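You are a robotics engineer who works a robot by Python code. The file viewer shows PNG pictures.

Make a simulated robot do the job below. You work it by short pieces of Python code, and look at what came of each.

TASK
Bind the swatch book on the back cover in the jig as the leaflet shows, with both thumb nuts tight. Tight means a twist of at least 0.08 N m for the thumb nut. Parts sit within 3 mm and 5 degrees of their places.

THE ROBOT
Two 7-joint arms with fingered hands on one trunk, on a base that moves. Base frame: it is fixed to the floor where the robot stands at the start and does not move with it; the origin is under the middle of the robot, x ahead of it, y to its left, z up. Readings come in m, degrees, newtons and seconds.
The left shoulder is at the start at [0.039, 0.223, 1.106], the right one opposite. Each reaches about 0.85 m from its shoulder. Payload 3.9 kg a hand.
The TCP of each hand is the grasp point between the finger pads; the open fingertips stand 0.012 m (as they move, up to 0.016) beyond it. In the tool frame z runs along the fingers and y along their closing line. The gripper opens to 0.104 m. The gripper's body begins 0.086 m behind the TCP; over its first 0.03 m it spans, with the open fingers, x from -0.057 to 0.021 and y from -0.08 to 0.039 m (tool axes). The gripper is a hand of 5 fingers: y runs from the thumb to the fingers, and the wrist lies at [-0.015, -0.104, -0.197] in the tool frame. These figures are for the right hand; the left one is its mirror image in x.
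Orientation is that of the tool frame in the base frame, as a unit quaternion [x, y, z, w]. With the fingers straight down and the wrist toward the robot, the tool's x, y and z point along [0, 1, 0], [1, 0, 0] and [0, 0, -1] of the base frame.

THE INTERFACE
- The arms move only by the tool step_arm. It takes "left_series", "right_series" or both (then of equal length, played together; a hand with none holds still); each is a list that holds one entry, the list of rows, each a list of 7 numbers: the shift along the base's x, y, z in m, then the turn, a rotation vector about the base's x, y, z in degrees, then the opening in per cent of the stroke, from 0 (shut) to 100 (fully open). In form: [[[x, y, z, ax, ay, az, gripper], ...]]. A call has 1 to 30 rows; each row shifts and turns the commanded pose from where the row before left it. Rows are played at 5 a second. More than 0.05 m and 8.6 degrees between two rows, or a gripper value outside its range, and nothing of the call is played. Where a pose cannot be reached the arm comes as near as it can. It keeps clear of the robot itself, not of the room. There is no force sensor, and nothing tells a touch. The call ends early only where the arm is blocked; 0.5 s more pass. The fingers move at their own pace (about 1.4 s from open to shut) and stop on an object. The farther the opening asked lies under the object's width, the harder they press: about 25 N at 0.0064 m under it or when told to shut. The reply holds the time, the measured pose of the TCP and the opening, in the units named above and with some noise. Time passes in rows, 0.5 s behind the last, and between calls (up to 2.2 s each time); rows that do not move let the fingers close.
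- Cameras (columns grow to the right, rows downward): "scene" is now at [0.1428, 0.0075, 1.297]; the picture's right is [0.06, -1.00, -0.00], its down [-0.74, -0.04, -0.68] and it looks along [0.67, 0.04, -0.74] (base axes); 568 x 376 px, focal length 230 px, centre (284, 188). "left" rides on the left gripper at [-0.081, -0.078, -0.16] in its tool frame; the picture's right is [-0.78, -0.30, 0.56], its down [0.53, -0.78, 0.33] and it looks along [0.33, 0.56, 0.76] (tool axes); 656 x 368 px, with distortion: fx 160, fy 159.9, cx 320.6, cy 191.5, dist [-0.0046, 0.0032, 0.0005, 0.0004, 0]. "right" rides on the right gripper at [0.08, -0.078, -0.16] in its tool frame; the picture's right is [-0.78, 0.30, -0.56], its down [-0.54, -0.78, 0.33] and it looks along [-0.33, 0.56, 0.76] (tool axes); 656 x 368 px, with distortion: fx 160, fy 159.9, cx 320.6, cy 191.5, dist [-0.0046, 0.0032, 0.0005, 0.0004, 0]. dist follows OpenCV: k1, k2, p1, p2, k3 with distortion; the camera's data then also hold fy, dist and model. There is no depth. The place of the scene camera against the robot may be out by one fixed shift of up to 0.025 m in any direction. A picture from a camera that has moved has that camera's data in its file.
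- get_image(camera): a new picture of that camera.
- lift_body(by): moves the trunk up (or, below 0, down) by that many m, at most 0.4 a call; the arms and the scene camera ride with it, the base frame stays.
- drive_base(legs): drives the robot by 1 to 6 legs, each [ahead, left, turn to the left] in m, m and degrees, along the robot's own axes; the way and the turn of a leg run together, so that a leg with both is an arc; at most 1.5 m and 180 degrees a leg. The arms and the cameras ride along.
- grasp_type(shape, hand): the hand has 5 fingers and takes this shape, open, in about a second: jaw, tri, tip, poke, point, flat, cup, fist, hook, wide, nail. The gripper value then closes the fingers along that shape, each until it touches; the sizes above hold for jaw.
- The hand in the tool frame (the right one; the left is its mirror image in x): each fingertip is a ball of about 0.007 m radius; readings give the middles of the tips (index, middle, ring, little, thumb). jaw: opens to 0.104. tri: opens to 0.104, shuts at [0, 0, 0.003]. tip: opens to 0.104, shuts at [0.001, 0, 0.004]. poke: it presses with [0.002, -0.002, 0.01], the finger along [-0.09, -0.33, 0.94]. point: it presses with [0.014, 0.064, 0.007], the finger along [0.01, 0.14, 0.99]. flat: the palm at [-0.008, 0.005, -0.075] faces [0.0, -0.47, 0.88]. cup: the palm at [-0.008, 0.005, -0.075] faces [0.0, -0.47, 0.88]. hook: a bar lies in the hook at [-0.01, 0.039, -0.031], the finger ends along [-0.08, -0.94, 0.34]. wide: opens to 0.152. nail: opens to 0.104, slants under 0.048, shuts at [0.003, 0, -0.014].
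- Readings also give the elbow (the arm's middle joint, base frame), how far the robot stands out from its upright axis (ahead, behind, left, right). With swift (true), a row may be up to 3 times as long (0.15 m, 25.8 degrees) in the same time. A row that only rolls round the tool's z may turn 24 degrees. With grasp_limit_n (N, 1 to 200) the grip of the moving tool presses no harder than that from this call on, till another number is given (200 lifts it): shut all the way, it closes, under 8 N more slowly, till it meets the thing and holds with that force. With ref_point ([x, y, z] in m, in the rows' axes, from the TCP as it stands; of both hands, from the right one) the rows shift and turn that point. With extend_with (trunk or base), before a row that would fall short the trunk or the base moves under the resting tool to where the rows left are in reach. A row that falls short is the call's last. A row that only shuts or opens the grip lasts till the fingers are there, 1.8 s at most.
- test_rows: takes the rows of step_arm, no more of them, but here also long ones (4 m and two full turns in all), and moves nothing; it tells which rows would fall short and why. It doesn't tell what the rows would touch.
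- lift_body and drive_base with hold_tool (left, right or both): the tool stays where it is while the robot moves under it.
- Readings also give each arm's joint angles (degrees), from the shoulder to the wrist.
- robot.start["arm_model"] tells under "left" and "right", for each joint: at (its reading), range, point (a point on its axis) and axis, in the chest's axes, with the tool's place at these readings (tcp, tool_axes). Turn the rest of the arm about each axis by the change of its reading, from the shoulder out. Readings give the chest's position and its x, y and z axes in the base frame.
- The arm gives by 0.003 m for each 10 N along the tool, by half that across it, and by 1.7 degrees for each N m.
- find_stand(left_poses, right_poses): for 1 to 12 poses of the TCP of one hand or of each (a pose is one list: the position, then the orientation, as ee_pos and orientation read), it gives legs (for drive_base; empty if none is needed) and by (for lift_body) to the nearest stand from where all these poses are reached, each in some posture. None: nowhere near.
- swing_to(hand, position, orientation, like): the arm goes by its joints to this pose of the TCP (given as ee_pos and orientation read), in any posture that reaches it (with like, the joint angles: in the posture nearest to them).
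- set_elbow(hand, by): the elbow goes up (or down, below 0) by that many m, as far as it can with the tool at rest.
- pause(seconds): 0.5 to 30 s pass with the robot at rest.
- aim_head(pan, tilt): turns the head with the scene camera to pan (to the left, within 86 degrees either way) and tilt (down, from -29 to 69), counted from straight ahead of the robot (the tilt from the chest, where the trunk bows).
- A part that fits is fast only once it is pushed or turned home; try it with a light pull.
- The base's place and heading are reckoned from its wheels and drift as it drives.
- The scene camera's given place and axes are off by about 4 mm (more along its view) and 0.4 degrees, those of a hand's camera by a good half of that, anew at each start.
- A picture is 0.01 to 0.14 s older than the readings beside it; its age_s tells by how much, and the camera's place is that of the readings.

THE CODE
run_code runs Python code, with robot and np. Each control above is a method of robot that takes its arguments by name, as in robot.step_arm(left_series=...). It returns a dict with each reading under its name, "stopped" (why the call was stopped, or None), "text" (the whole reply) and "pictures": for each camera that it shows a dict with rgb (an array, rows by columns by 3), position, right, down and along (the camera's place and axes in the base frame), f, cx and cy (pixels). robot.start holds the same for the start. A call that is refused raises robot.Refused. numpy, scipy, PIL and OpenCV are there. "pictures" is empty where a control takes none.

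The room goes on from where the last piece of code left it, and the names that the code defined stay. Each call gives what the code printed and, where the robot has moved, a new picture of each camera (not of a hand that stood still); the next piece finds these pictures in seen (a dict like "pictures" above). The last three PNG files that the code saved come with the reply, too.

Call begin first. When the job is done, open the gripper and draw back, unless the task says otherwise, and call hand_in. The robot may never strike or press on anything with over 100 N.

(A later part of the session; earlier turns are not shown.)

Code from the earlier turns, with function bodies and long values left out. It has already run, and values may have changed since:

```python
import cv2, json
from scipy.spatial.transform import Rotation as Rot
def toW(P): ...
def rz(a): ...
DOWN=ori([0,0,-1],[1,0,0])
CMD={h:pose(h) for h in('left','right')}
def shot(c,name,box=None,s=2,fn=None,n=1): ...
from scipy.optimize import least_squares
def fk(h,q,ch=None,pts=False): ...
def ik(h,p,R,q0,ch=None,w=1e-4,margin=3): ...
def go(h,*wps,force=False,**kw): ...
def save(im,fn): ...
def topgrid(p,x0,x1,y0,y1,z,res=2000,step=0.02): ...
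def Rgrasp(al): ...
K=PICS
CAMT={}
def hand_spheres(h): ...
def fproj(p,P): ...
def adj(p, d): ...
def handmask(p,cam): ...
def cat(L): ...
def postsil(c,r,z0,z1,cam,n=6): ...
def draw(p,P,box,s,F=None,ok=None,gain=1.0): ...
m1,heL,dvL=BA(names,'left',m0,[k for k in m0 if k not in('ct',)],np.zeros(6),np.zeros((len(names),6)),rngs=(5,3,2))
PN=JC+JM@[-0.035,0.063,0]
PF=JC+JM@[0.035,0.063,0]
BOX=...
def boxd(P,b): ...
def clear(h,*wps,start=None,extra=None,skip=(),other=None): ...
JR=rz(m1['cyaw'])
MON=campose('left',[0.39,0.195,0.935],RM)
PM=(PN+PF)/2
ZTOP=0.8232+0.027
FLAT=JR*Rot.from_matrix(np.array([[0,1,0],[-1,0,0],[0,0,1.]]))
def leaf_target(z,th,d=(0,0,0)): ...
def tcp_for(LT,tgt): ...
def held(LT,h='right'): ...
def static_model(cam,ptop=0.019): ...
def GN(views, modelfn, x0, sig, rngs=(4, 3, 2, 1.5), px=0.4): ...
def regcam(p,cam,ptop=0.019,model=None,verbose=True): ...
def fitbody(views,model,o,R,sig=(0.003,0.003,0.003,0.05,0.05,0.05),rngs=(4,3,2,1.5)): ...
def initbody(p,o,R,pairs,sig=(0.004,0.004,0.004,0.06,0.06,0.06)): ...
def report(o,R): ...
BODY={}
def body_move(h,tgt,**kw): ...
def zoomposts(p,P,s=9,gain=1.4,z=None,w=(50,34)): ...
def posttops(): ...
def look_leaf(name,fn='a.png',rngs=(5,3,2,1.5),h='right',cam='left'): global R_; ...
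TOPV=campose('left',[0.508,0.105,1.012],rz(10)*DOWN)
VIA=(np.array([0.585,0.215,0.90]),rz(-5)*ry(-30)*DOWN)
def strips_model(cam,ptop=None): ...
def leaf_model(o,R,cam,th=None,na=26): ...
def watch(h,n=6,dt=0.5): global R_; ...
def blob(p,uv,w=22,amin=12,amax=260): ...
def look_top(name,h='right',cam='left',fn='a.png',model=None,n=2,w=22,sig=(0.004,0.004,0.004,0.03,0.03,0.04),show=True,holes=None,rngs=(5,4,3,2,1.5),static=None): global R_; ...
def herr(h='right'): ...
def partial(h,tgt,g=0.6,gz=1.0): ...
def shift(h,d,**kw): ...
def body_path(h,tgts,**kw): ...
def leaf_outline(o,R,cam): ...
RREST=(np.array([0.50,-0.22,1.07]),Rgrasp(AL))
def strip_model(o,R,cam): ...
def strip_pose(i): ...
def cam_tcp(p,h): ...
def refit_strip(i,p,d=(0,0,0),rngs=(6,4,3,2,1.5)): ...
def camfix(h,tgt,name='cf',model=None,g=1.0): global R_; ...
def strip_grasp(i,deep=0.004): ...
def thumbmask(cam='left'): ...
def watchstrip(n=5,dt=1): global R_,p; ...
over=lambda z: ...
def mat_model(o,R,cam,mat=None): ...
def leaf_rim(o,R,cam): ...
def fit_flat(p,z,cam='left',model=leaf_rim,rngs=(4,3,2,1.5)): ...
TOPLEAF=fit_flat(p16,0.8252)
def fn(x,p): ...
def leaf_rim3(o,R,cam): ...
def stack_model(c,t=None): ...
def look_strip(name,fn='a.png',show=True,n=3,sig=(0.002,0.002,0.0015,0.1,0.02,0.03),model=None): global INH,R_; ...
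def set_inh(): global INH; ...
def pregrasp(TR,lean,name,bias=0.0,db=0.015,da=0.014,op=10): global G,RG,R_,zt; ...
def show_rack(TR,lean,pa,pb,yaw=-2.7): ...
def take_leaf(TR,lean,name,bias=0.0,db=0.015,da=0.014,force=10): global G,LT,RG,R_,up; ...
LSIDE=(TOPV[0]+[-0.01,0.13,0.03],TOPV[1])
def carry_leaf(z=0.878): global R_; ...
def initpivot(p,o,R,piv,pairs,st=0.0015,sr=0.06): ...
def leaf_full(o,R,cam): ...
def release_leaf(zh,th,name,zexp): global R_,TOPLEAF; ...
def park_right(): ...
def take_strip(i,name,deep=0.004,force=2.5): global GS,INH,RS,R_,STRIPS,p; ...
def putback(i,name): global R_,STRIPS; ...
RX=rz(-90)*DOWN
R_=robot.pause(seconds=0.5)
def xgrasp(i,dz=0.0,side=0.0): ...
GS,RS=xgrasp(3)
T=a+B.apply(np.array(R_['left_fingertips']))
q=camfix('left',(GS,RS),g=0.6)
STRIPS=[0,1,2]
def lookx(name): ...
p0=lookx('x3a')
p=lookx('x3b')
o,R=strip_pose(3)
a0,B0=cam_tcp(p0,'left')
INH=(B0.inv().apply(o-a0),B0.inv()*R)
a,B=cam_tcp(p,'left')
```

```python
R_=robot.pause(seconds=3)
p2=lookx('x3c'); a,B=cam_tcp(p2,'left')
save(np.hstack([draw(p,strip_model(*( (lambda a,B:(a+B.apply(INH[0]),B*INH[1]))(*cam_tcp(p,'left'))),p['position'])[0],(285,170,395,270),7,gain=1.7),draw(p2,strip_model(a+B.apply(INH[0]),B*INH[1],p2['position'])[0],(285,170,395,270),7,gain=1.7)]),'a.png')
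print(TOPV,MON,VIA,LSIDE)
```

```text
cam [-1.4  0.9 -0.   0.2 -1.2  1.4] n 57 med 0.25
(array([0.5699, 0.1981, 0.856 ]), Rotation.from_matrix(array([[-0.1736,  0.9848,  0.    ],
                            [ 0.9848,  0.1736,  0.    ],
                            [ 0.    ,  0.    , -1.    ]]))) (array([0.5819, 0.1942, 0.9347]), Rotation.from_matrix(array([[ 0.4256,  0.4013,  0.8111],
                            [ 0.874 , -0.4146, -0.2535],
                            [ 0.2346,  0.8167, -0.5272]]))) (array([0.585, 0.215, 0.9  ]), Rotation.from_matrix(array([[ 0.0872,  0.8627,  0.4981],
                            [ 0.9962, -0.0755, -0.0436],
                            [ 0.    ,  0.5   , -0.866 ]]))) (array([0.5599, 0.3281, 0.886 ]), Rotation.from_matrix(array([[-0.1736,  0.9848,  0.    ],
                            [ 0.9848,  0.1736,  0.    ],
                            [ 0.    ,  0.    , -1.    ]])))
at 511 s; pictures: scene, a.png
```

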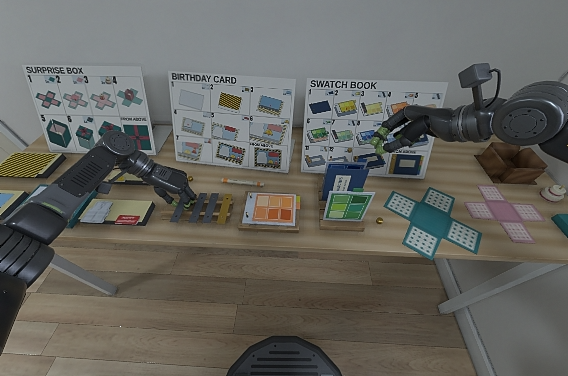

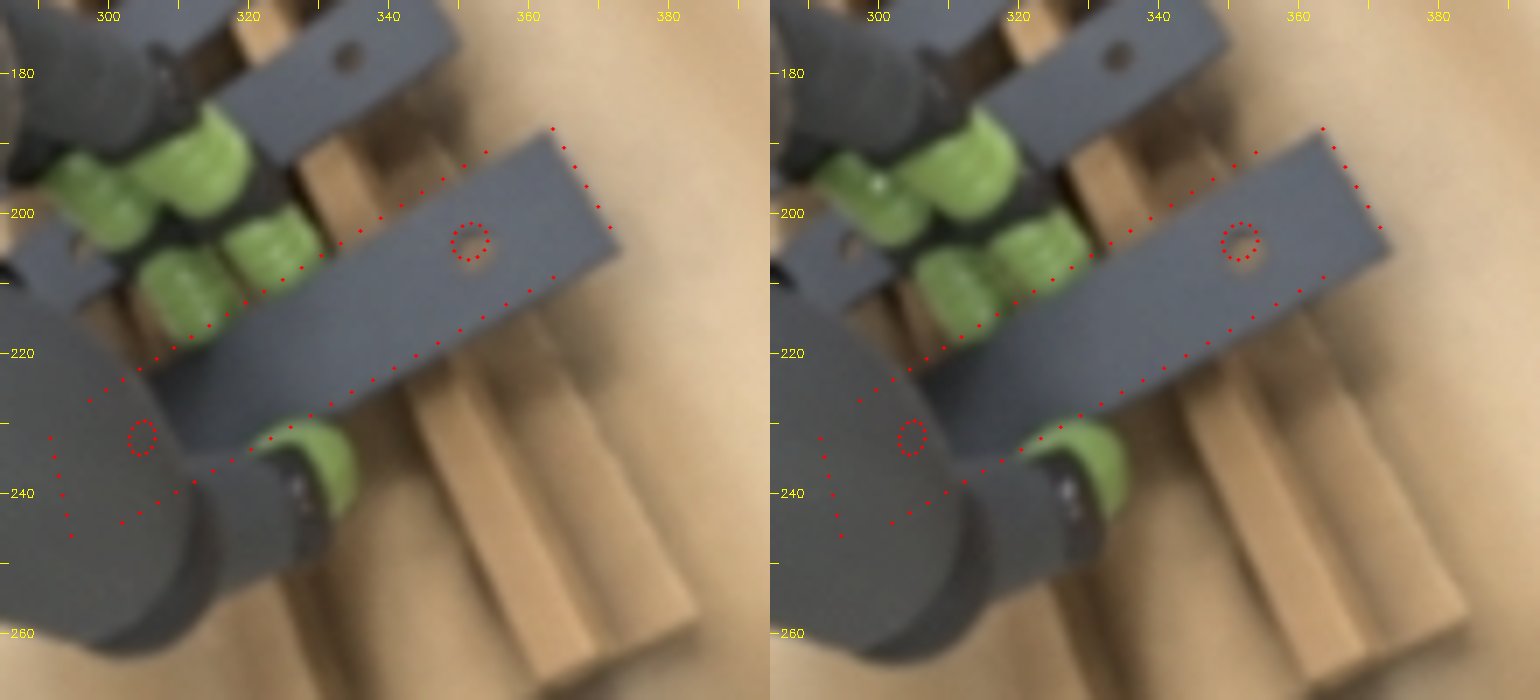

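```python
import io,contextlib
def quiet(f,*a,**k):
    with contextlib.redirect_stdout(io.StringIO()): return f(*a,**k)
def fakecam(h,p,R):
    t,M=CAMT[h]; C=R.as_matrix()@M
    return dict(position=p+R.apply(t),right=C[:,0],down=C[:,1],along=C[:,2],f=160,cx=320.6,cy=191.5,rgb=np.zeros((368,656,3),np.uint8))
def spheresW(h,p,R):
    S=hand_spheres(h); return np.c_[p+R.apply(S[:,:3]),S[:,3]]
def raymiss(c,t,S):
    d=t-c; L=np.linalg.norm(d); d/=L; s=np.clip((S[:,:3]-c)@d,0,L); return (np.linalg.norm(c+s[:,None]*d-S[:,:3],axis=1)-S[:,3]).min()
LP=(np.array([PM[0]+0.003,PM[1],0.858]),JR*RX); SL=spheresW('left',*LP)
q0=np.array(R_['right_joint angles']); rng=np.random.default_rng(1); out=[]
TG=[np.r_[PN[:2],0.853],np.r_[PF[:2],0.853]]
mk=handmask(fakecam('right',np.zeros(3),DOWN),'right'); mk=cv2.dilate(mk.astype(np.uint8),np.ones((31,31),np.uint8))
for it in range(150000):
    c=np.array([rng.uniform(0.44,0.62),rng.uniform(-0.10,0.04),rng.uniform(0.88,1.03)])
    R=Rot.from_rotvec(rng.normal(size=3)*0.7)*Rgrasp(40); p=c-R.apply(CAMT['right'][0])
    if p[2]<0.86: continue
    S=spheresW('right',p,R)
    if min((boxd(S[:,:3],b)-S[:,3]).min() for b in BOX.values())<0.015: continue
    if ((0.655+0.55*(S[:,2]-0.8)-S[:,0])*0.876-S[:,3]).min()<0.02: continue
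    if (np.linalg.norm(S[:,None,:3]-SL[None,:,:3],axis=2)-S[:,3,None]-SL[None,:,3]).min()<0.03: continue
    f=fakecam('right',p,R); U=fproj(f,TG)
    if (((TG-c)@f['along'])<0.03).any() or (U<[25,25]).any() or (U>[630,343]).any(): continue
    if mk[U[:,1].astype(int),U[:,0].astype(int)].any(): continue
    if min(raymiss(c,t,SL) for t in TG)<0.004: continue
    sc=[]
    for t in TG:
        J=np.stack([(fproj(f,[t+e*1e-3])-fproj(f,[t]))[0] for e in np.eye(3)[:2]],1); sc.append(np.linalg.svd(J)[1].min())
    out.append((min(sc[0]*1.3,sc[1]),p,R,c,U))
out.sort(key=lambda x:-x[0]); print(len(out)); good=[]
for s,p,R,c,U in out[:150]:
    q,e=ik('right',p,R,q0,margin=8)
    if e<0.01:
        good.append((s,p,R,c,U,q)); print(round(s,2),p.round(3),c.round(3),U.round(0).tolist(),q.round(0),R.apply([0,0,1]).round(2),fk('right',q,None,True)[2][3].round(2))
    if len(good)>14: break
```

```text
0
at 511 s; pictures: none, as the robot has not moved
```

```python
import collections
def search(N=100000,miss=0.0,seed=1):
    rng=np.random.default_rng(seed); out=[]; why=collections.Counter()
    for it in range(N):
        c=np.array([rng.uniform(0.44,0.64),rng.uniform(-0.16,0.04),rng.uniform(0.88,1.08)])
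        R=Rot.from_rotvec(rng.normal(size=3)*0.7)*Rgrasp(40); p=c-R.apply(CAMT['right'][0])
        if p[2]<0.85: why['z']+=1; continue
        f=fakecam('right',p,R); U=fproj(f,TG)
        if (((TG-c)@f['along'])<0.03).any() or (U<[15,15]).any() or (U>[640,353]).any(): why['fov']+=1; continue
        if mk[U[:,1].astype(int),U[:,0].astype(int)].any(): why['mask']+=1; continue
        S=spheresW('right',p,R)
        if min((boxd(S[:,:3],b)-S[:,3]).min() for b in BOX.values())<0.012: why['box']+=1; continue
        if ((0.655+0.55*(S[:,2]-0.8)-S[:,0])*0.876-S[:,3]).min()<0.015: why['leaflet']+=1; continue
        if (np.linalg.norm(S[:,None,:3]-SL[None,:,:3],axis=2)-S[:,3,None]-SL[None,:,3]).min()<0.025: why['hand']+=1; continue
        ms=[raymiss(c,t,SL) for t in TG]
        if min(ms)<miss: why['occl']+=1; continue
        sc=[]
        for t in TG:
            J=np.stack([(fproj(f,[t+e*1e-3])-fproj(f,[t]))[0] for e in np.eye(3)[:2]],1); sc.append(np.linalg.svd(J)[1].min())
        out.append((min(sc[0]*1.3,sc[1]),p,R,c,U,ms))
    print(why); out.sort(key=lambda x:-x[0]); return out
out=search(miss=-0.01); print(len(out)); good=[]
for s,p,R,c,U,ms in out[:150]:
    q,e=ik('right',p,R,q0,margin=8)
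    if e<0.01:
        good.append((s,p,R,c,U,q)); print(round(s,2),p.round(3),c.round(3),U.round(0).tolist(),q.round(0),R.apply([0,0,1]).round(2),fk('right',q,None,True)[2][3].round(2),np.round(ms,3))
    if len(good)>14: break
```

```text
Counter({'z': 41260, 'fov': 41151, 'mask': 8682, 'box': 6819, 'occl': 652, 'hand': 581, 'leaflet': 442})
413
1.49 [ 0.372 -0.096  0.871] [ 0.447 -0.043  1.041] [[63.0, 155.0], [17.0, 48.0]] [  92.   31. -108.  110.  -99.   79.  -55.] [-0.41  0.33 -0.85] [ 0.31 -0.39  1.18] [ 0.024 -0.01 ]
1.33 [ 0.362 -0.099  0.892] [ 0.441 -0.047  1.06 ] [[76.0, 146.0], [33.0, 50.0]] [  95.   32. -108.  113.  -95.   80.  -54.] [-0.42  0.34 -0.84] [ 0.31 -0.39  1.2 ] [ 0.024 -0.01 ]
1.26 [ 0.369 -0.047  0.869] [ 0.47  -0.033  1.033] [[150.0, 151.0], [103.0, 58.0]] [  90.   29. -107.  103.  -88.   69.  -59.] [-0.49  0.52 -0.7 ] [ 0.32 -0.38  1.17] [ 0.021 -0.009]
1.25 [ 0.36  -0.118  0.921] [ 0.463 -0.074  1.078] [[81.0, 119.0], [34.0, 21.0]] [  98.   36. -108.  108.  -81.   79.  -71.] [-0.58  0.37 -0.72] [ 0.3  -0.42  1.22] [ 0.022 -0.008]
1.21 [ 0.374 -0.063  0.871] [ 0.448 -0.054  1.049] [[132.0, 281.0], [47.0, 235.0]] [  90.   24. -106.  112. -101.   84.   -9.] [-0.04  0.46 -0.89] [ 0.33 -0.36  1.17] [ 0.024 -0.009]
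1.13 [ 0.36  -0.034  0.876] [ 0.478 -0.052  1.027] [[157.0, 164.0], [87.0, 80.0]] [  89.   31. -107.  103.  -80.   65.  -54.] [-0.47  0.65 -0.6 ] [ 0.31 -0.39  1.17] [ 0.02  -0.005]
1.04 [0.347 0.008 0.887] [ 0.449 -0.051  1.04 ] [[175.0, 254.0], [68.0, 244.0]] [  97.   17. -111.  107.  -79.   67.    8.] [-0.01  0.63 -0.78] [ 0.34 -0.32  1.21] [ 0.024 -0.009]
1.04 [0.372 0.056 0.961] [ 0.543 -0.021  1.009] [[205.0, 123.0], [83.0, 49.0]] [  87.   18. -101.   78.  -40.   79.  -50.] [-0.48  0.85 -0.2 ] [ 0.34 -0.32  1.16] [ 0.005 -0.007]
1.04 [ 0.323 -0.019  0.929] [ 0.451 -0.05   1.069] [[155.0, 137.0], [77.0, 62.0]] [  98.   30. -109.  112.  -72.   65.  -38.] [-0.41  0.7  -0.58] [ 0.31 -0.38  1.22] [ 0.023 -0.01 ]
1.04 [ 0.329 -0.044  0.914] [ 0.448 -0.069  1.064] [[136.0, 165.0], [56.0, 97.0]] [  96.   33. -109.  114.  -79.   67.  -35.] [-0.37  0.67 -0.65] [ 0.31 -0.4   1.21] [ 0.024 -0.008]
1.04 [0.42  0.025 0.854] [0.563 0.005 0.982] [[254.0, 280.0], [148.0, 287.0]] [  88.   -1. -111.   62.  -65.   92.  -21.] [-0.28  0.45 -0.85] [ 0.35 -0.21  1.16] [-0.006 -0.004]
1.03 [0.38  0.027 0.868] [ 0.525 -0.021  0.986] [[210.0, 182.0], [119.0, 108.0]] [  85.   21. -106.   86.  -65.   66.  -56.] [-0.48  0.76 -0.44] [ 0.33 -0.33  1.15] [ 0.008 -0.004]
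1.03 [ 0.409 -0.154  0.878] [ 0.465 -0.149  1.063] [[100.0, 341.0], [38.0, 297.0]] [  86.   44. -101.  117. -112.   82.  -27.] [-0.    0.5  -0.86] [ 0.27 -0.45  1.16] [ 0.022 -0.001]
1.01 [0.65  0.039 0.863] [0.489 0.012 0.966] [[37.0, 103.0], [219.0, 161.0]] [  84.    9. -112.   60. -116.   15. -164.] [ 0.38  0.05 -0.92] [ 0.34 -0.27  1.14] [ 0.016 -0.009]
1.01 [0.658 0.106 0.882] [ 0.528 -0.011  0.963] [[87.0, 79.0], [208.0, 174.0]] [  80.  -12. -139.   14. -156.  -45. -114.] [ 0.36  0.34 -0.87] [ 0.33 -0.16  1.11] [ 0.006 -0.001]
at 511 s; pictures: none, as the robot has not moved
```

```python
def score(p,R):
    c=p+R.apply(CAMT['right'][0]); f=fakecam('right',p,R); T4=np.array(TG+[np.r_[PM[0]+0.055,PM[1]-0.003,0.853],np.r_[PM[0]-0.055,PM[1]+0.003,0.853]]); U=fproj(f,T4)
    if (((T4-c)@f['along'])<0.03).any() or (U<[25,25]).any() or (U>[630,343]).any(): return -9
    if mk[U[:,1].astype(int),U[:,0].astype(int)].any(): return -9
    S=spheresW('right',p,R)
    if min((boxd(S[:,:3],b)-S[:,3]).min() for b in BOX.values())<0.028: return -9
    if ((0.655+0.55*(S[:,2]-0.8)-S[:,0])*0.876-S[:,3]).min()<0.03: return -9
    if (np.linalg.norm(S[:,None,:3]-SL[None,:,:3],axis=2)-S[:,3,None]-SL[None,:,3]).min()<0.035: return -9
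    ms=[raymiss(c,t,SL) for t in TG]; sc=[]
    for t in TG:
        J=np.stack([(fproj(f,[t+e*1e-3])-fproj(f,[t]))[0] for e in np.eye(3)[:2]],1); sc.append(np.linalg.svd(J)[1].min())
    return min(sc[0]*1.2,sc[1])+60*min(min(ms),0.002)
res=[]
for k in (2,7,11):
    s,p,R,c,U,q=good[k]; p=p+[0,0,0.025]; best=(score(p,R),p,R,q)
    for it in range(2500):
        p1=best[1]+rng.normal(size=3)*0.008; R1=Rot.from_rotvec(rng.normal(size=3)*0.05)*best[2]; s1=score(p1,R1)
        if s1>best[0]:
            q1,e=ik('right',p1,R1,best[3],margin=15)
            if e<0.01 and q1[1]>8: best=(s1,p1,R1,q1)
    s,p,R,q=best; c=p+R.apply(CAMT['right'][0]); res.append(best)
    print(round(s,2),p.round(3),c.round(3),fproj(fakecam('right',p,R),TG).round(0).tolist(),q.round(0),R.apply([0,0,1]).round(2),[round(raymiss(c,t,SL),3) for t in TG],fk('right',q,None,True)[2][[3,5]].round(2).tolist())
```

```text
0.91 [ 0.379 -0.039  0.845] [ 0.467 -0.015  1.014] [[130.0, 198.0], [59.0, 102.0]] [  91.   22. -112.  103.  -95.   72.  -40.] [-0.34  0.47 -0.81] [np.float64(0.022), np.float64(-0.009)] [[0.33, -0.34, 1.18], [0.39, -0.07, 1.07]]
1.12 [0.408 0.111 0.98 ] [ 0.54  -0.029  0.97 ] [[233.0, 102.0], [101.0, 66.0]] [ 79.  18. -95.  76. -29.  65. -40.] [-0.14  0.99  0.03] [np.float64(0.005), np.float64(0.003)] [[0.33, -0.32, 1.12], [0.5, -0.08, 1.06]]
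1.02 [0.392 0.04  0.854] [ 0.543 -0.015  0.961] [[221.0, 226.0], [100.0, 188.0]] [  85.   13. -108.   77.  -60.   72.  -44.] [-0.4   0.76 -0.52] [np.float64(0.002), np.float64(0.002)] [[0.34, -0.29, 1.15], [0.48, -0.05, 1.04]]
at 511 s; pictures: none, as the robot has not moved
```

```python
RVIEW=(res[2][1],res[2][2])
RV0=(RVIEW[0]+[0.01,-0.02,0.10],RVIEW[1])
w=[((0.45,-0.08,1.05),Rot.from_rotvec((RVIEW[1]*RREST[1].inv()).as_rotvec()*0.5)*RREST[1]),RV0,RVIEW]; RVW=w
b=clear('right',*w,other=CMD['left']); print(b)
assert min(v[0] for v in b.values())>0.015
go('right',*w,step=0.03,ang=7); print(R_['right_joint angles'],toW(R_['right_elbow']))
a,B=CMD['left']
BODY['left']=(a+B.apply(INH[0]),B*INH[1])
go('left',(a+[0,0,0.05],B),step=0.008,quiet=True); BODY['left']=(BODY['left'][0]+[0,0,0.05],BODY['left'][1])
body_path('left',[leaf_target(0.875,0),leaf_target(ZTOP+0.014,0)],step=0.012,ang=2)
R_=robot.pause(seconds=0.7)
```

```text
clear {'rack': (0.036, 2, 6), 'table': (0.03, 2, 1), 'jig': (0.035, 2, 1)}
{'rack': (0.036, 2, 6), 'table': (0.03, 2, 1), 'jig': (0.035, 2, 1), 'posts': (0.071, 2, 4), 'strips': (0.11, 2, 0), 'block': (0.34, 2, 0), 'leaflets': (0.132, 2, 8), 'hand': (0.224, 2, 4)}
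right [0.3905 0.0426 0.8539] y [-0.22  -0.629 -0.745] z [-0.41   0.753 -0.515] op 0.0068 tri [81.9, 14.7, -102.9, 77.7, -64.5, 74.9, -42.2]
   err mm [-1.3  3.  -0.5] deg [-0.1  0.3  0.5]
[81.9, 14.7, -102.9, 77.7, -64.5, 74.9, -42.2] [ 0.3378 -0.2979  1.1341]
left [0.5155 0.0947 0.8658] y [-0.05  -0.999 -0.   ] z [-0.002  0.    -1.   ] op 0.0224 tri [59.7, 29.2, -58.1, 73.8, 90.9, -75.7, -60.2]
   err mm [-1.1  3.  -2.1] deg [-0.2  0.  -0.2]
at 524 s; pictures: scene, right, left
```

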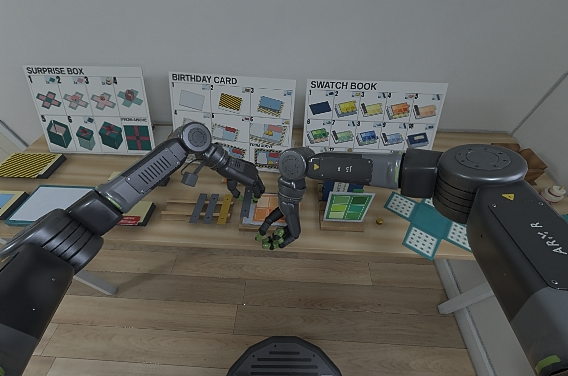

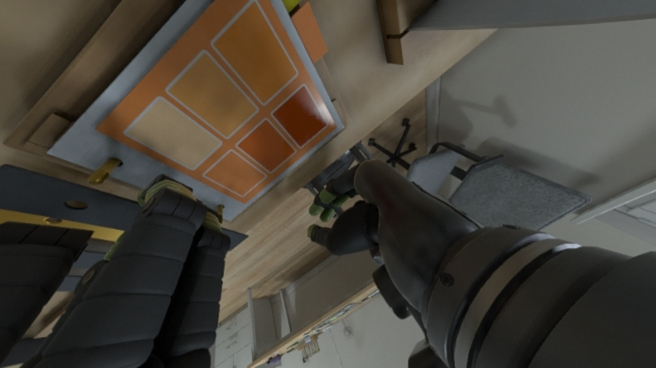

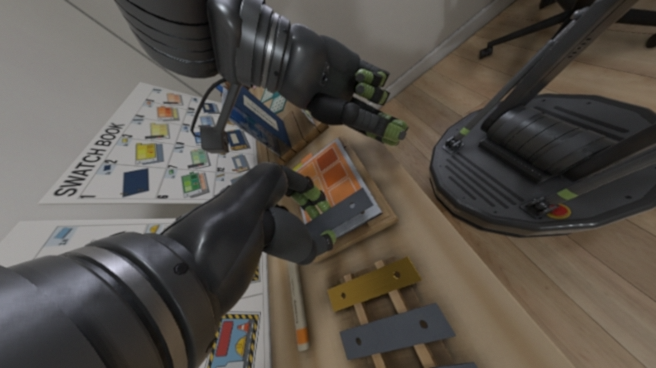

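```python
XM=np.zeros((368,656),np.uint8)
cv2.fillPoly(XM,[np.array([(0,150),(290,150),(325,180),(334,205),(331,212),(315,222),(306,221),(313,233),(322,229),(338,229),(340,275),(0,367)],np.int32)],1)
def occl(p,h,a,B):
    # mask of hand h (tri pinch) seen from picture p
    m=np.zeros(p['rgb'].shape[:2],np.uint8); T=np.array(R_[h+'_fingertips']); sg=1 if h=='right' else -1
    caps=[(T[0],T[0]+[0,0.012,-0.02],0.009),(T[0]+[0,0.012,-0.02],(sg*0.012,0.03,-0.075),0.012),(T[1],T[1]+[0,0.012,-0.02],0.009),(T[1]+[0,0.012,-0.02],(-sg*0.008,0.03,-0.075),0.012),
          (T[4],T[4]+[0,-0.015,-0.02],0.010),(T[4]+[0,-0.015,-0.02],(0,-0.04,-0.08),0.015),((-sg*0.028,0.025,-0.05),(-sg*0.045,0.02,-0.06),0.016)]
    for A,C,r in caps:
        for t in np.linspace(0,1,8):
            c=a+B.apply(np.array(A)*(1-t)+np.array(C)*t); d=c-p['position']; L=np.linalg.norm(d); e1=np.cross(d,[0.3,0.5,0.8]); e1/=np.linalg.norm(e1); e2=np.cross(d/L,e1)
            Q=c+r*(np.cos(np.linspace(0,6.28,16))[:,None]*e1+np.sin(np.linspace(0,6.28,16))[:,None]*e2)
            if ((Q-p['position'])@p['along']).min()>0.01: cv2.fillConvexPoly(m,cv2.convexHull(np.clip(fproj(p,Q),-3000,3000).astype(np.int32)),1)
    return m
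def posts_model(cam,z0):
    return cat(postsil(PN,0.00215,z0,ZTOP-0.001,cam,8)+postsil(PF,0.00215,z0,ZTOP-0.001,cam,8))
def regmask(p,mask,model,sig=(0.001,0.002),rngs=(4,3,2,1.5)):
    P,Tn=model(p['position'])
    x,C,e,obs=GN([(p,mask)],lambda x,p:(adj(p,x),P,Tn),np.zeros(6),[sig[0]]*3+[sig[1]]*3,rngs)
    print('cam',(x*1000).round(1),'n',len(e),'med',np.median(np.abs(e)).round(2))
    q=adj(p,x); q['static']=P; return q
def look2(name,n=3,sig=(0.002,0.002,0.002,0.05,0.05,0.03),rngs=(4,3,2,1.5),fit=True):
    global R_,INH,pL,pR
    R_=robot.pause(seconds=0.5)
    pl=shot('left',name+'L',n=n); pr=shot('right',name+'R',n=n); pl,pr=K[name+'L'],K[name+'R']
    a,B=cam_tcp(pl,'left'); o,R=a+B.apply(INH[0]),B*INH[1]
    def stripmask(p,m):
        m=m.copy(); cv2.fillConvexPoly(m,cv2.convexHull(fproj(p,o+R.apply([[sx*0.015,sy*0.058,0] for sx in(-1,1) for sy in(-1,1)])).astype(np.int32)),1); return m
    zs=TOPLEAF[0][2]
    pL=regmask(pl,stripmask(pl,XM|handmask(pl,'left')),lambda c:cat([stack_model(c)]+([strips_model(c)] if STRIPS else [])))
    mR=occl(pr,'left',a,B)|handmask(pr,'right')
    pR=regmask(pr,stripmask(pr,mR),lambda c:cat([stack_model(c),posts_model(c,zs+0.003)]))
    a,B=cam_tcp(pL,'left'); o,R=a+B.apply(INH[0]),B*INH[1]
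    if fit: o,R=fitbody([(pL,XM),(pR,mR)],strip_model,o,R,sig=sig,rngs=rngs)
    INH=(B.inv().apply(o-a),B.inv()*R); print('in hand',(INH[0]*1000).round(1),(INH[1]*FLAT.inv()*JR*RX).as_rotvec(degrees=True).round(1),'tips z',(a+B.apply(np.array(R_['left_fingertips'])))[[0,1,4],2]); report(o,R); BODY['left']=(o,R)
    ims=[]
    for q,box,s in((pL,(295,165,400,270),7),(pR,(0,120,262,262),5)):
        ims.append(draw(q,np.vstack([strip_model(o,R,q['position'])[0],posttops(),q['static']]),box,s,gain=1.6))
    save(ims[0],'a.png'); save(ims[1],'b.png')
look2('x3d')
```

```text
cam [-2.3  0.8  1.1 -1.4 -2.2 -0.9] n 149 med 0.15
cam [-0.2 -1.1  2.1 -0.9 -0.6  2. ] n 115 med 0.14
body n 50 med 0.14 sd mm [0.11 0.18 0.2 ] deg [0.82 0.3  0.35]
in hand [-6.  -0.7  3.9] [-1.2 -1.7  0.2] tips z [0.8626 0.8634 0.864 ]
near hole - post xy mm [-0.6   2.02] z above top 14.12
far hole - post xy mm [-0.65  1.64] z above top 12.05
rel flat rotvec [-1.05  1.7  -0.29]
at 524 s; pictures: scene, a.png, b.png
```

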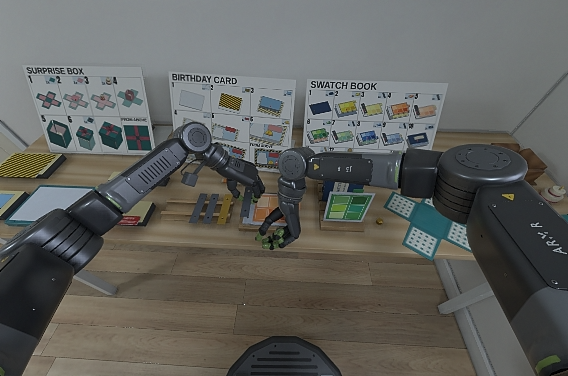

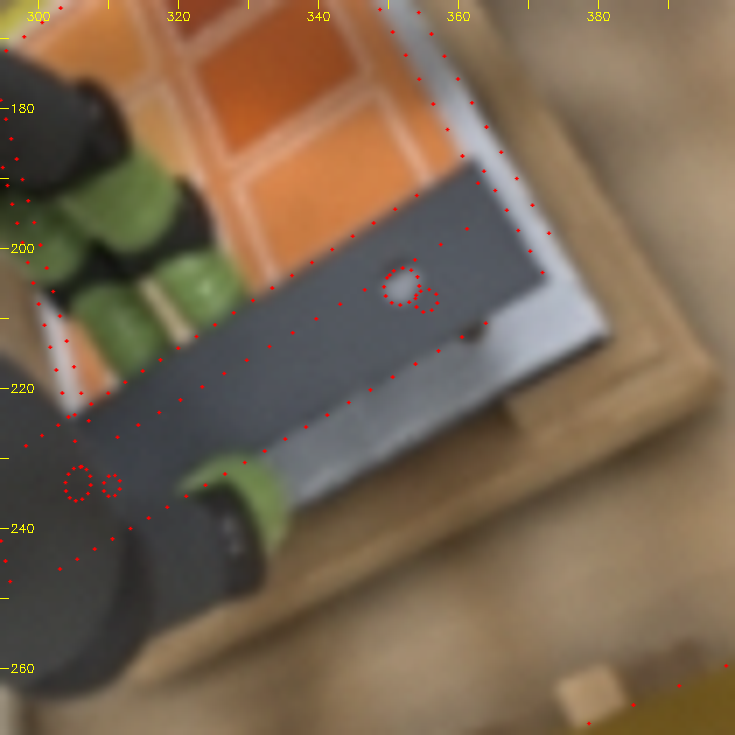

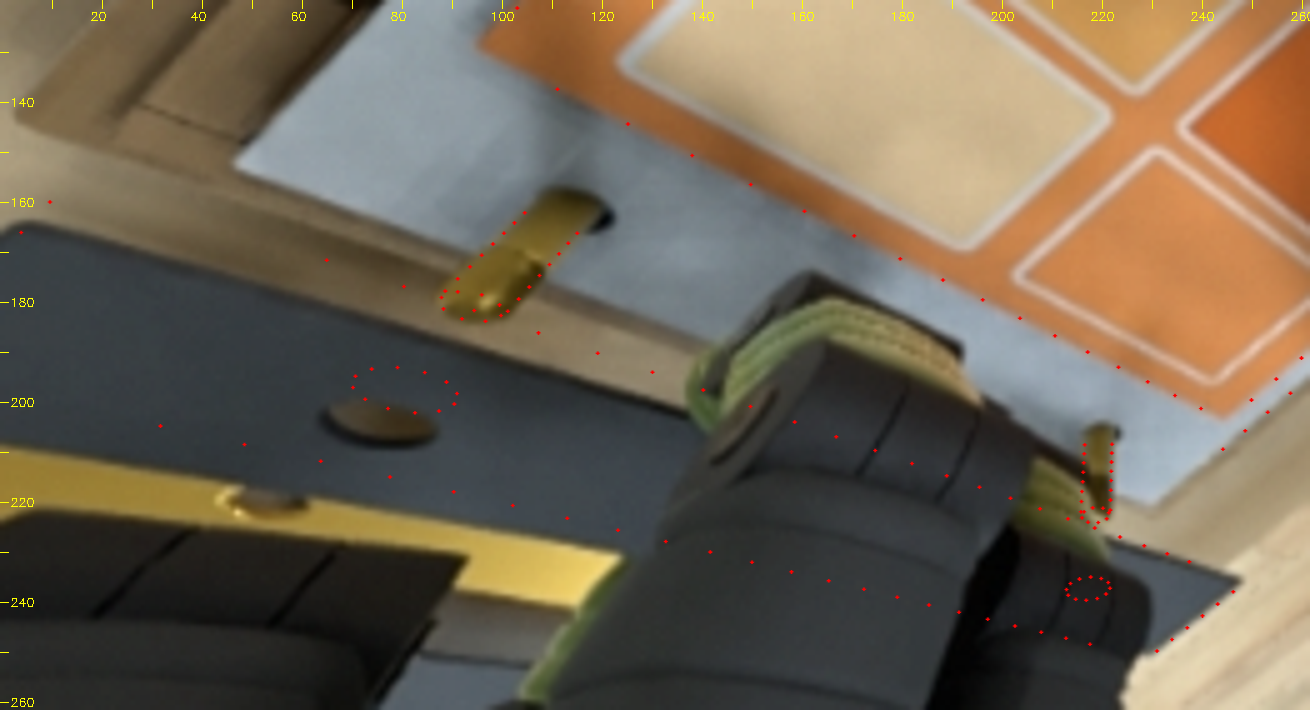

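```python
def seed2(prs,sig=(0.003,0.003,0.003,0.08,0.08,0.05)):
    global INH
    o,R=BODY['left']
    def f(x):
        Rr=Rot.from_rotvec(x[3:])*R
        return np.r_[np.concatenate([(fproj(q,[o+x[:3]+Rr.apply(Q)])[0]-U)/0.5 for q,Q,U in prs]),x/np.array(sig)]
    s=least_squares(f,np.zeros(6),x_scale=1e-3); print(s.fun[:-6].round(1))
    o,R=o+s.x[:3],Rot.from_rotvec(s.x[3:])*R; BODY['left']=(o,R); a,B=cam_tcp(pL,'left'); INH=(B.inv().apply(o-a),B.inv()*R); report(o,R)
print(FLAT.as_matrix().round(2))
seed2([(pR,(0,0.035,-0.0005),(75.5,204.3)),(pR,(0.012,-0.055,0),(247.5,235.7)),(pL,(0,-0.035,-0.0005),(351.7,205.5)),(pL,(-0.012,-0.055,0),(373,205)),(pL,(0.012,-0.055,0),(362.3,187.8))])
look2('x3e',rngs=(3,2,1.5))
```

```text
[[-0.05  1.    0.  ]
 [-1.   -0.05  0.  ]
 [ 0.    0.    1.  ]]
[-0.6 -0.5  0.5  0.2  0.7  0.2  0.3 -0.1  0.8 -0.9]
near hole - post xy mm [-0.81  2.65] z above top 14.77
far hole - post xy mm [-0.78  3.53] z above top 15.15
rel flat rotvec [ 1.98 -0.3   0.72]
cam [-2.2  0.8  1.  -1.2 -2.2 -0.7] n 150 med 0.16
cam [-0.2 -1.1  2.1 -0.7 -0.7  1.8] n 121 med 0.15
body n 57 med 0.13 sd mm [0.08 0.19 0.21] deg [0.47 0.3  0.38]
in hand [-6.2 -1.7  2.1] [-0.3  0.3 -1. ] tips z [0.8625 0.8633 0.8639]
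near hole - post xy mm [-0.77  2.25] z above top 14.72
far hole - post xy mm [-0.73  3.3 ] z above top 15.04
rel flat rotvec [-0.1  -0.26  0.86]
at 525 s; pictures: scene, a.png, b.png
```

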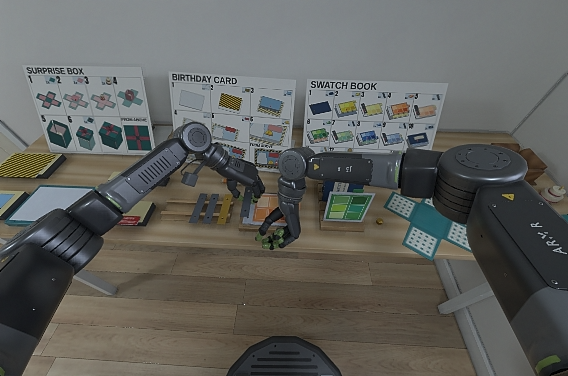

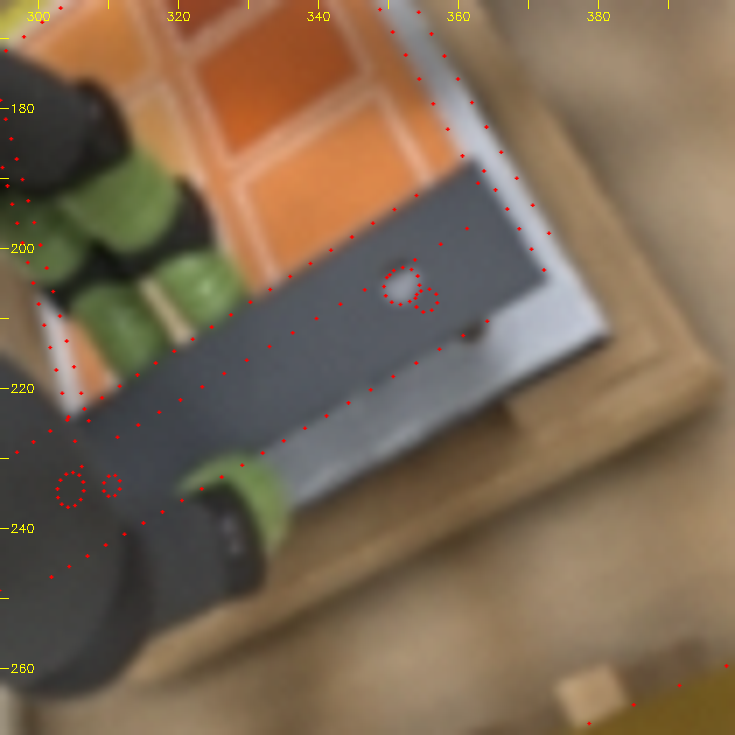

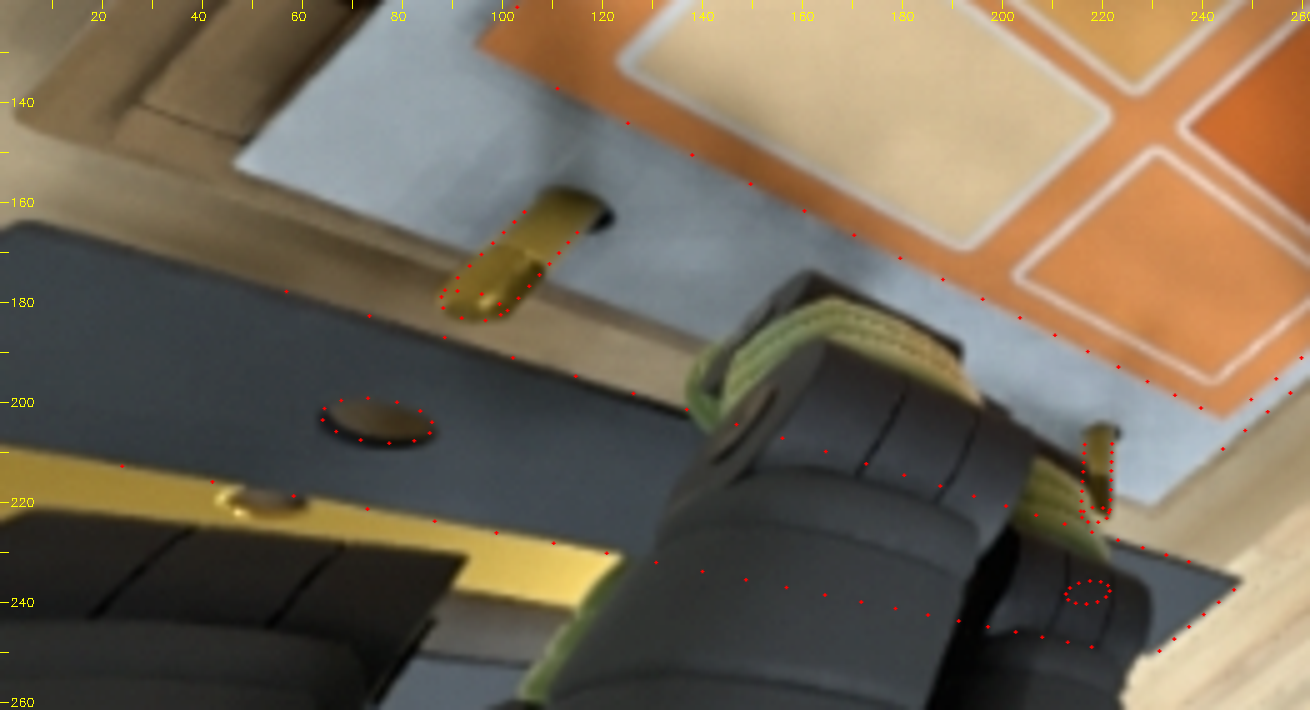

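```python
body_path('left',[leaf_target(ZTOP+0.008,0)],step=0.003,quiet=True); look2('x3f',rngs=(3,2,1.5))
body_path('left',[partial('left',leaf_target(ZTOP+0.0035,0),0.8)],step=0.002,quiet=True); look2('x3g',rngs=(3,2,1.5))
```

```text
cam [-0.7 -0.1  0.6 -0.  -0.7 -0.4] n 151 med 0.16
cam [-0.2 -1.1  2.1 -0.7 -0.6  1.7] n 108 med 0.16
body n 56 med 0.15 sd mm [0.06 0.17 0.23] deg [0.85 0.31 0.32]
in hand [-5.8 -2.   2.5] [-1.3  0.4  0.6] tips z [0.8559 0.856  0.8575]
near hole - post xy mm [0.96 1.02] z above top 7.16
far hole - post xy mm [ 0.87 -0.38] z above top 7.51
rel flat rotvec [-0.7  -0.28 -1.15]
cam [-1.3  0.  -0.4 -0.7 -1.4 -1.2] n 150 med 0.19
cam [-0.2 -1.   2.2  0.4 -0.2  1. ] n 97 med 0.13
body n 46 med 0.1 sd mm [0.09 0.18 0.22] deg [1.16 0.31 0.3 ]
in hand [-6.  -2.1  2.8] [-3.3  0.  -0.1] tips z [0.8522 0.8522 0.8543]
near hole - post xy mm [ 0.47 -0.49] z above top 3.8
far hole - post xy mm [ 0.48 -0.15] z above top 3.25
rel flat rotvec [-2.19  0.44  0.29]
at 528 s; pictures: scene, left, a.png, b.png
```

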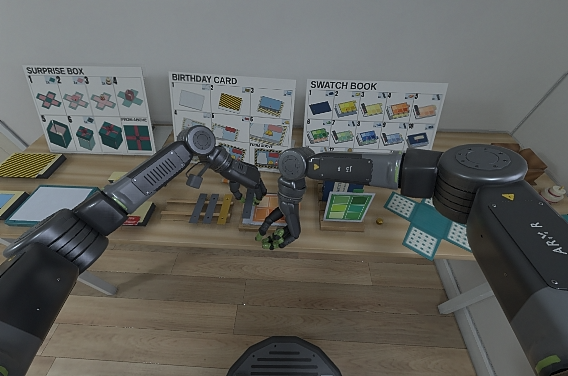

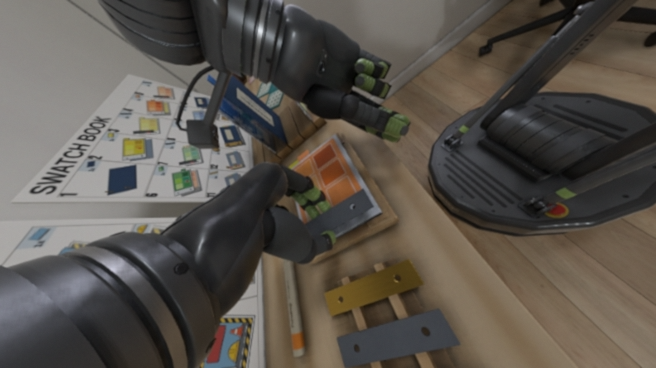

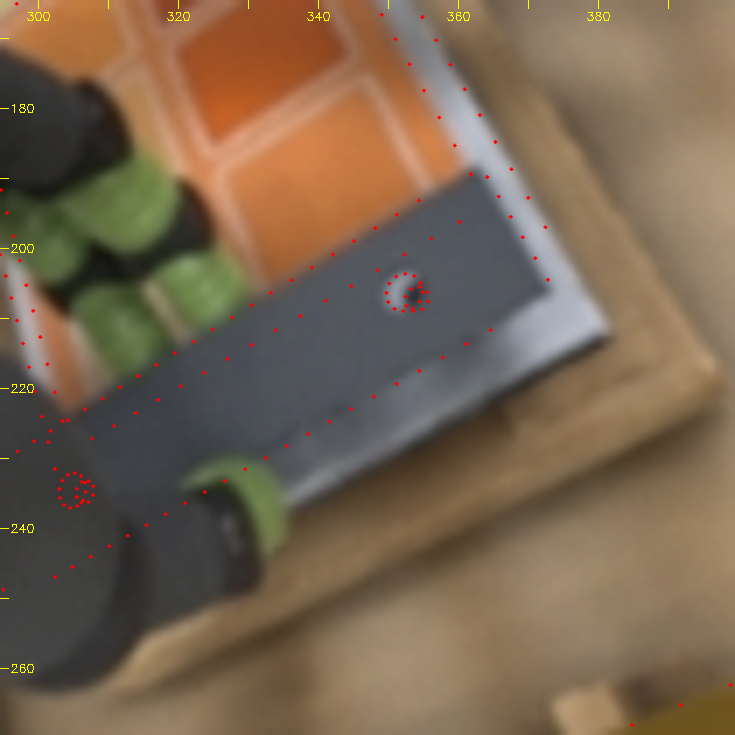

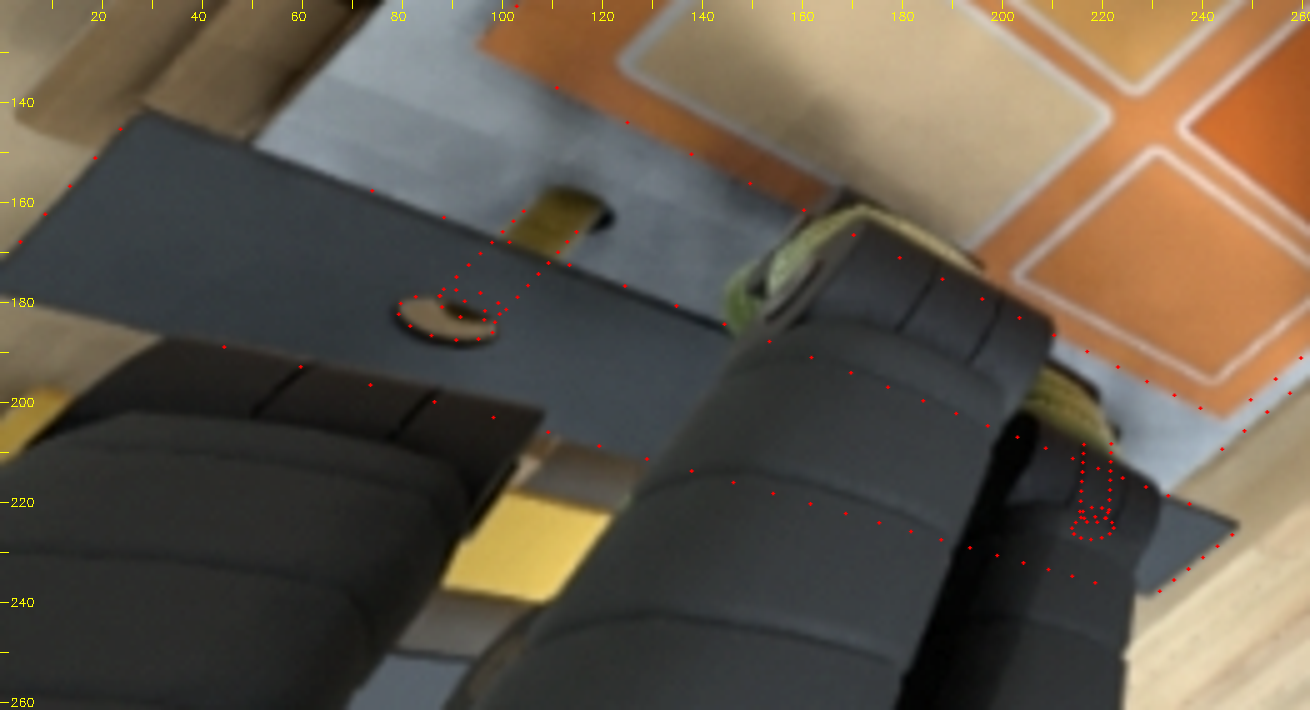

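```python
shift('left',np.array([-0.0003,0.0002,-0.006]),step=0.001,quiet=True); look2('x3h',rngs=(3,2,1.5))
```

```text
cam [-1.1  0.6  1.2 -0.3 -1.  -1. ] n 143 med 0.16
cam [-0.2 -1.   2.1  0.5 -0.   0.9] n 95 med 0.13
body n 49 med 0.17 sd mm [0.1  0.19 0.24] deg [1.25 0.33 0.28]
in hand [-6.  -2.3  2.4] [-1.9 -1.3 -0.8] tips z [0.8459 0.8459 0.848 ]
near hole - post xy mm [-0.38 -0.86] z above top -1.23
far hole - post xy mm [-0.37  0.36] z above top -3.43
rel flat rotvec [-0.85  1.79  1.01]
at 530 s; pictures: scene, left, a.png, b.png
```

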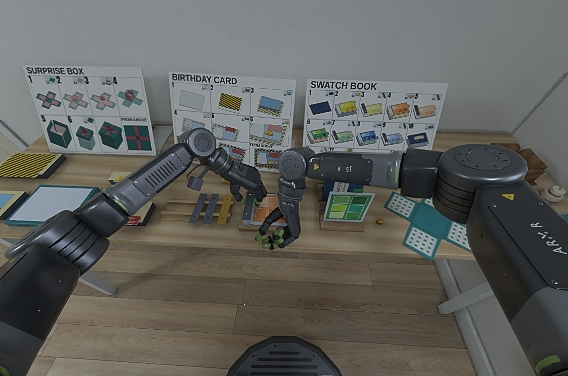

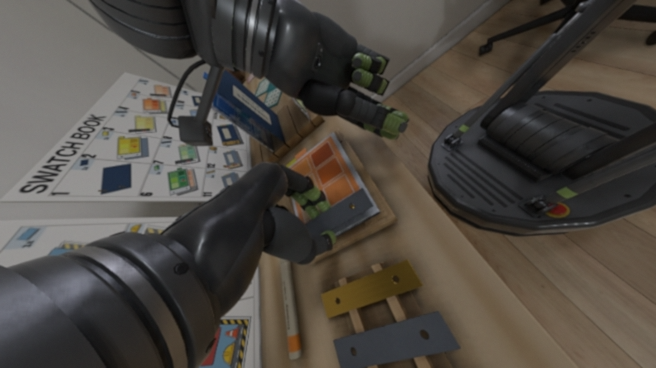

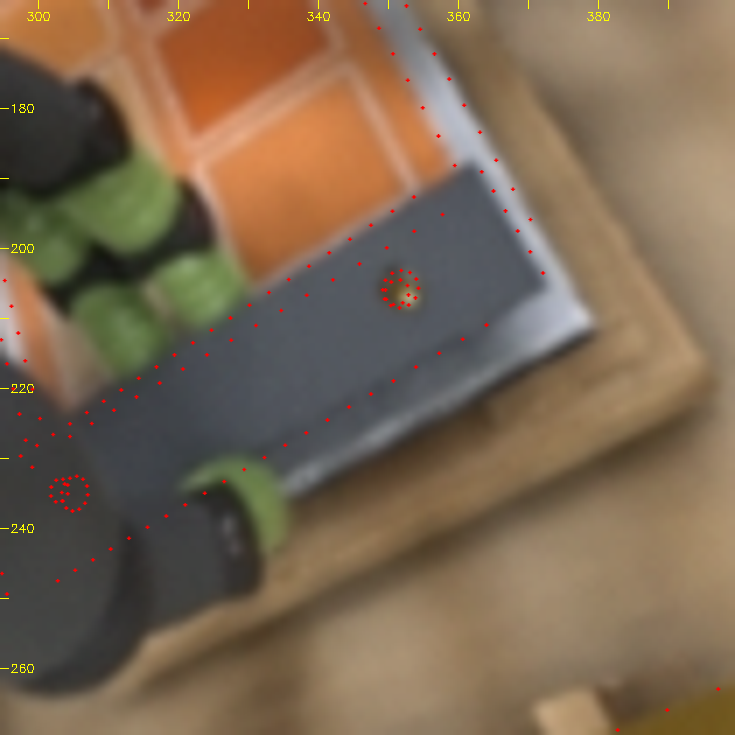

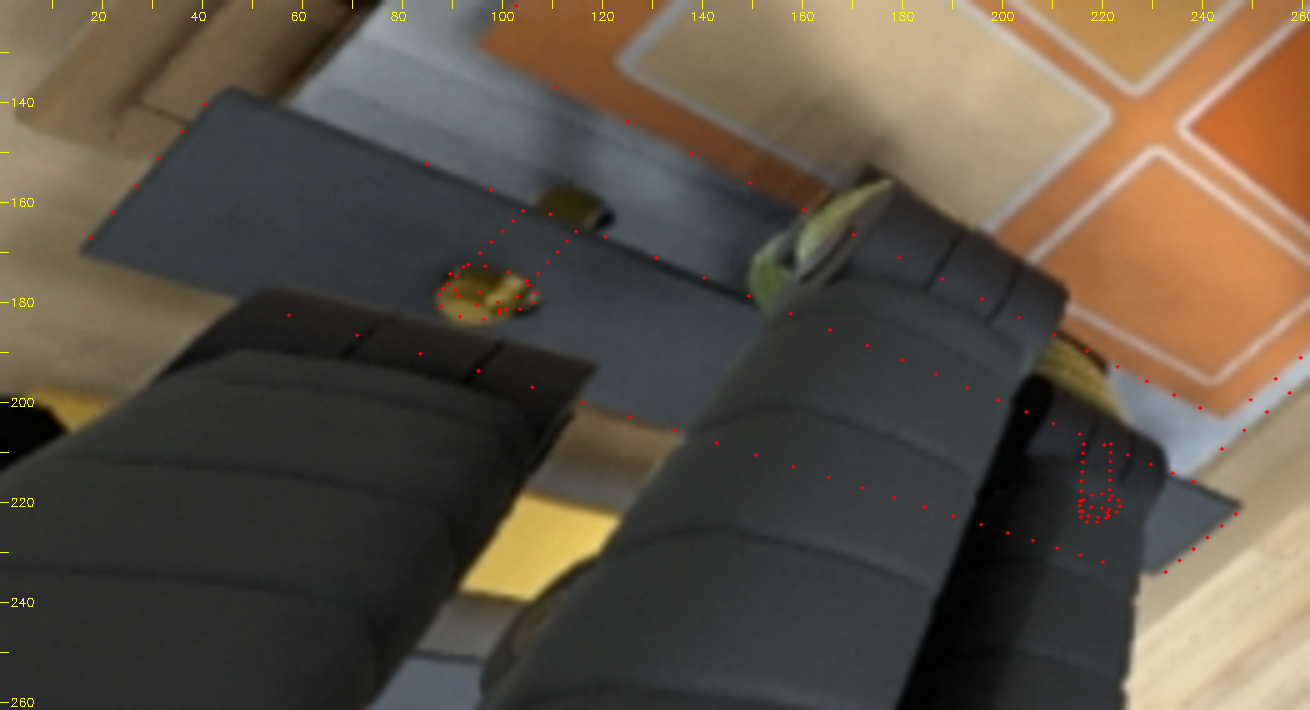

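```python
o,R=BODY['left']
body_path('left',[(o+[0.0002,0.0004,-0.0005],rz(-0.7)*R),(o+[0.0002,0.0004,-0.0035],rz(-0.7)*R)],step=0.001,quiet=True); look2('x3i',rngs=(3,2,1.5))
```

```text
cam [-1.2  0.4  0.1 -0.3 -0.9  0.2] n 143 med 0.15
cam [-0.2 -1.   2.1  0.4 -0.   1. ] n 95 med 0.14
body n 49 med 0.33 sd mm [0.1  0.2  0.28] deg [1.29 0.41 0.34]
in hand [-6.3 -1.4  1.3] [-1.2 -1.  -1.1] tips z [0.8426 0.8426 0.8447]
near hole - post xy mm [-0.83 -1.05] z above top -3.64
far hole - post xy mm [-0.81 -0.06] z above top -5.51
rel flat rotvec [-0.2   1.53  0.82]
at 532 s; pictures: scene, left, a.png, b.png
```

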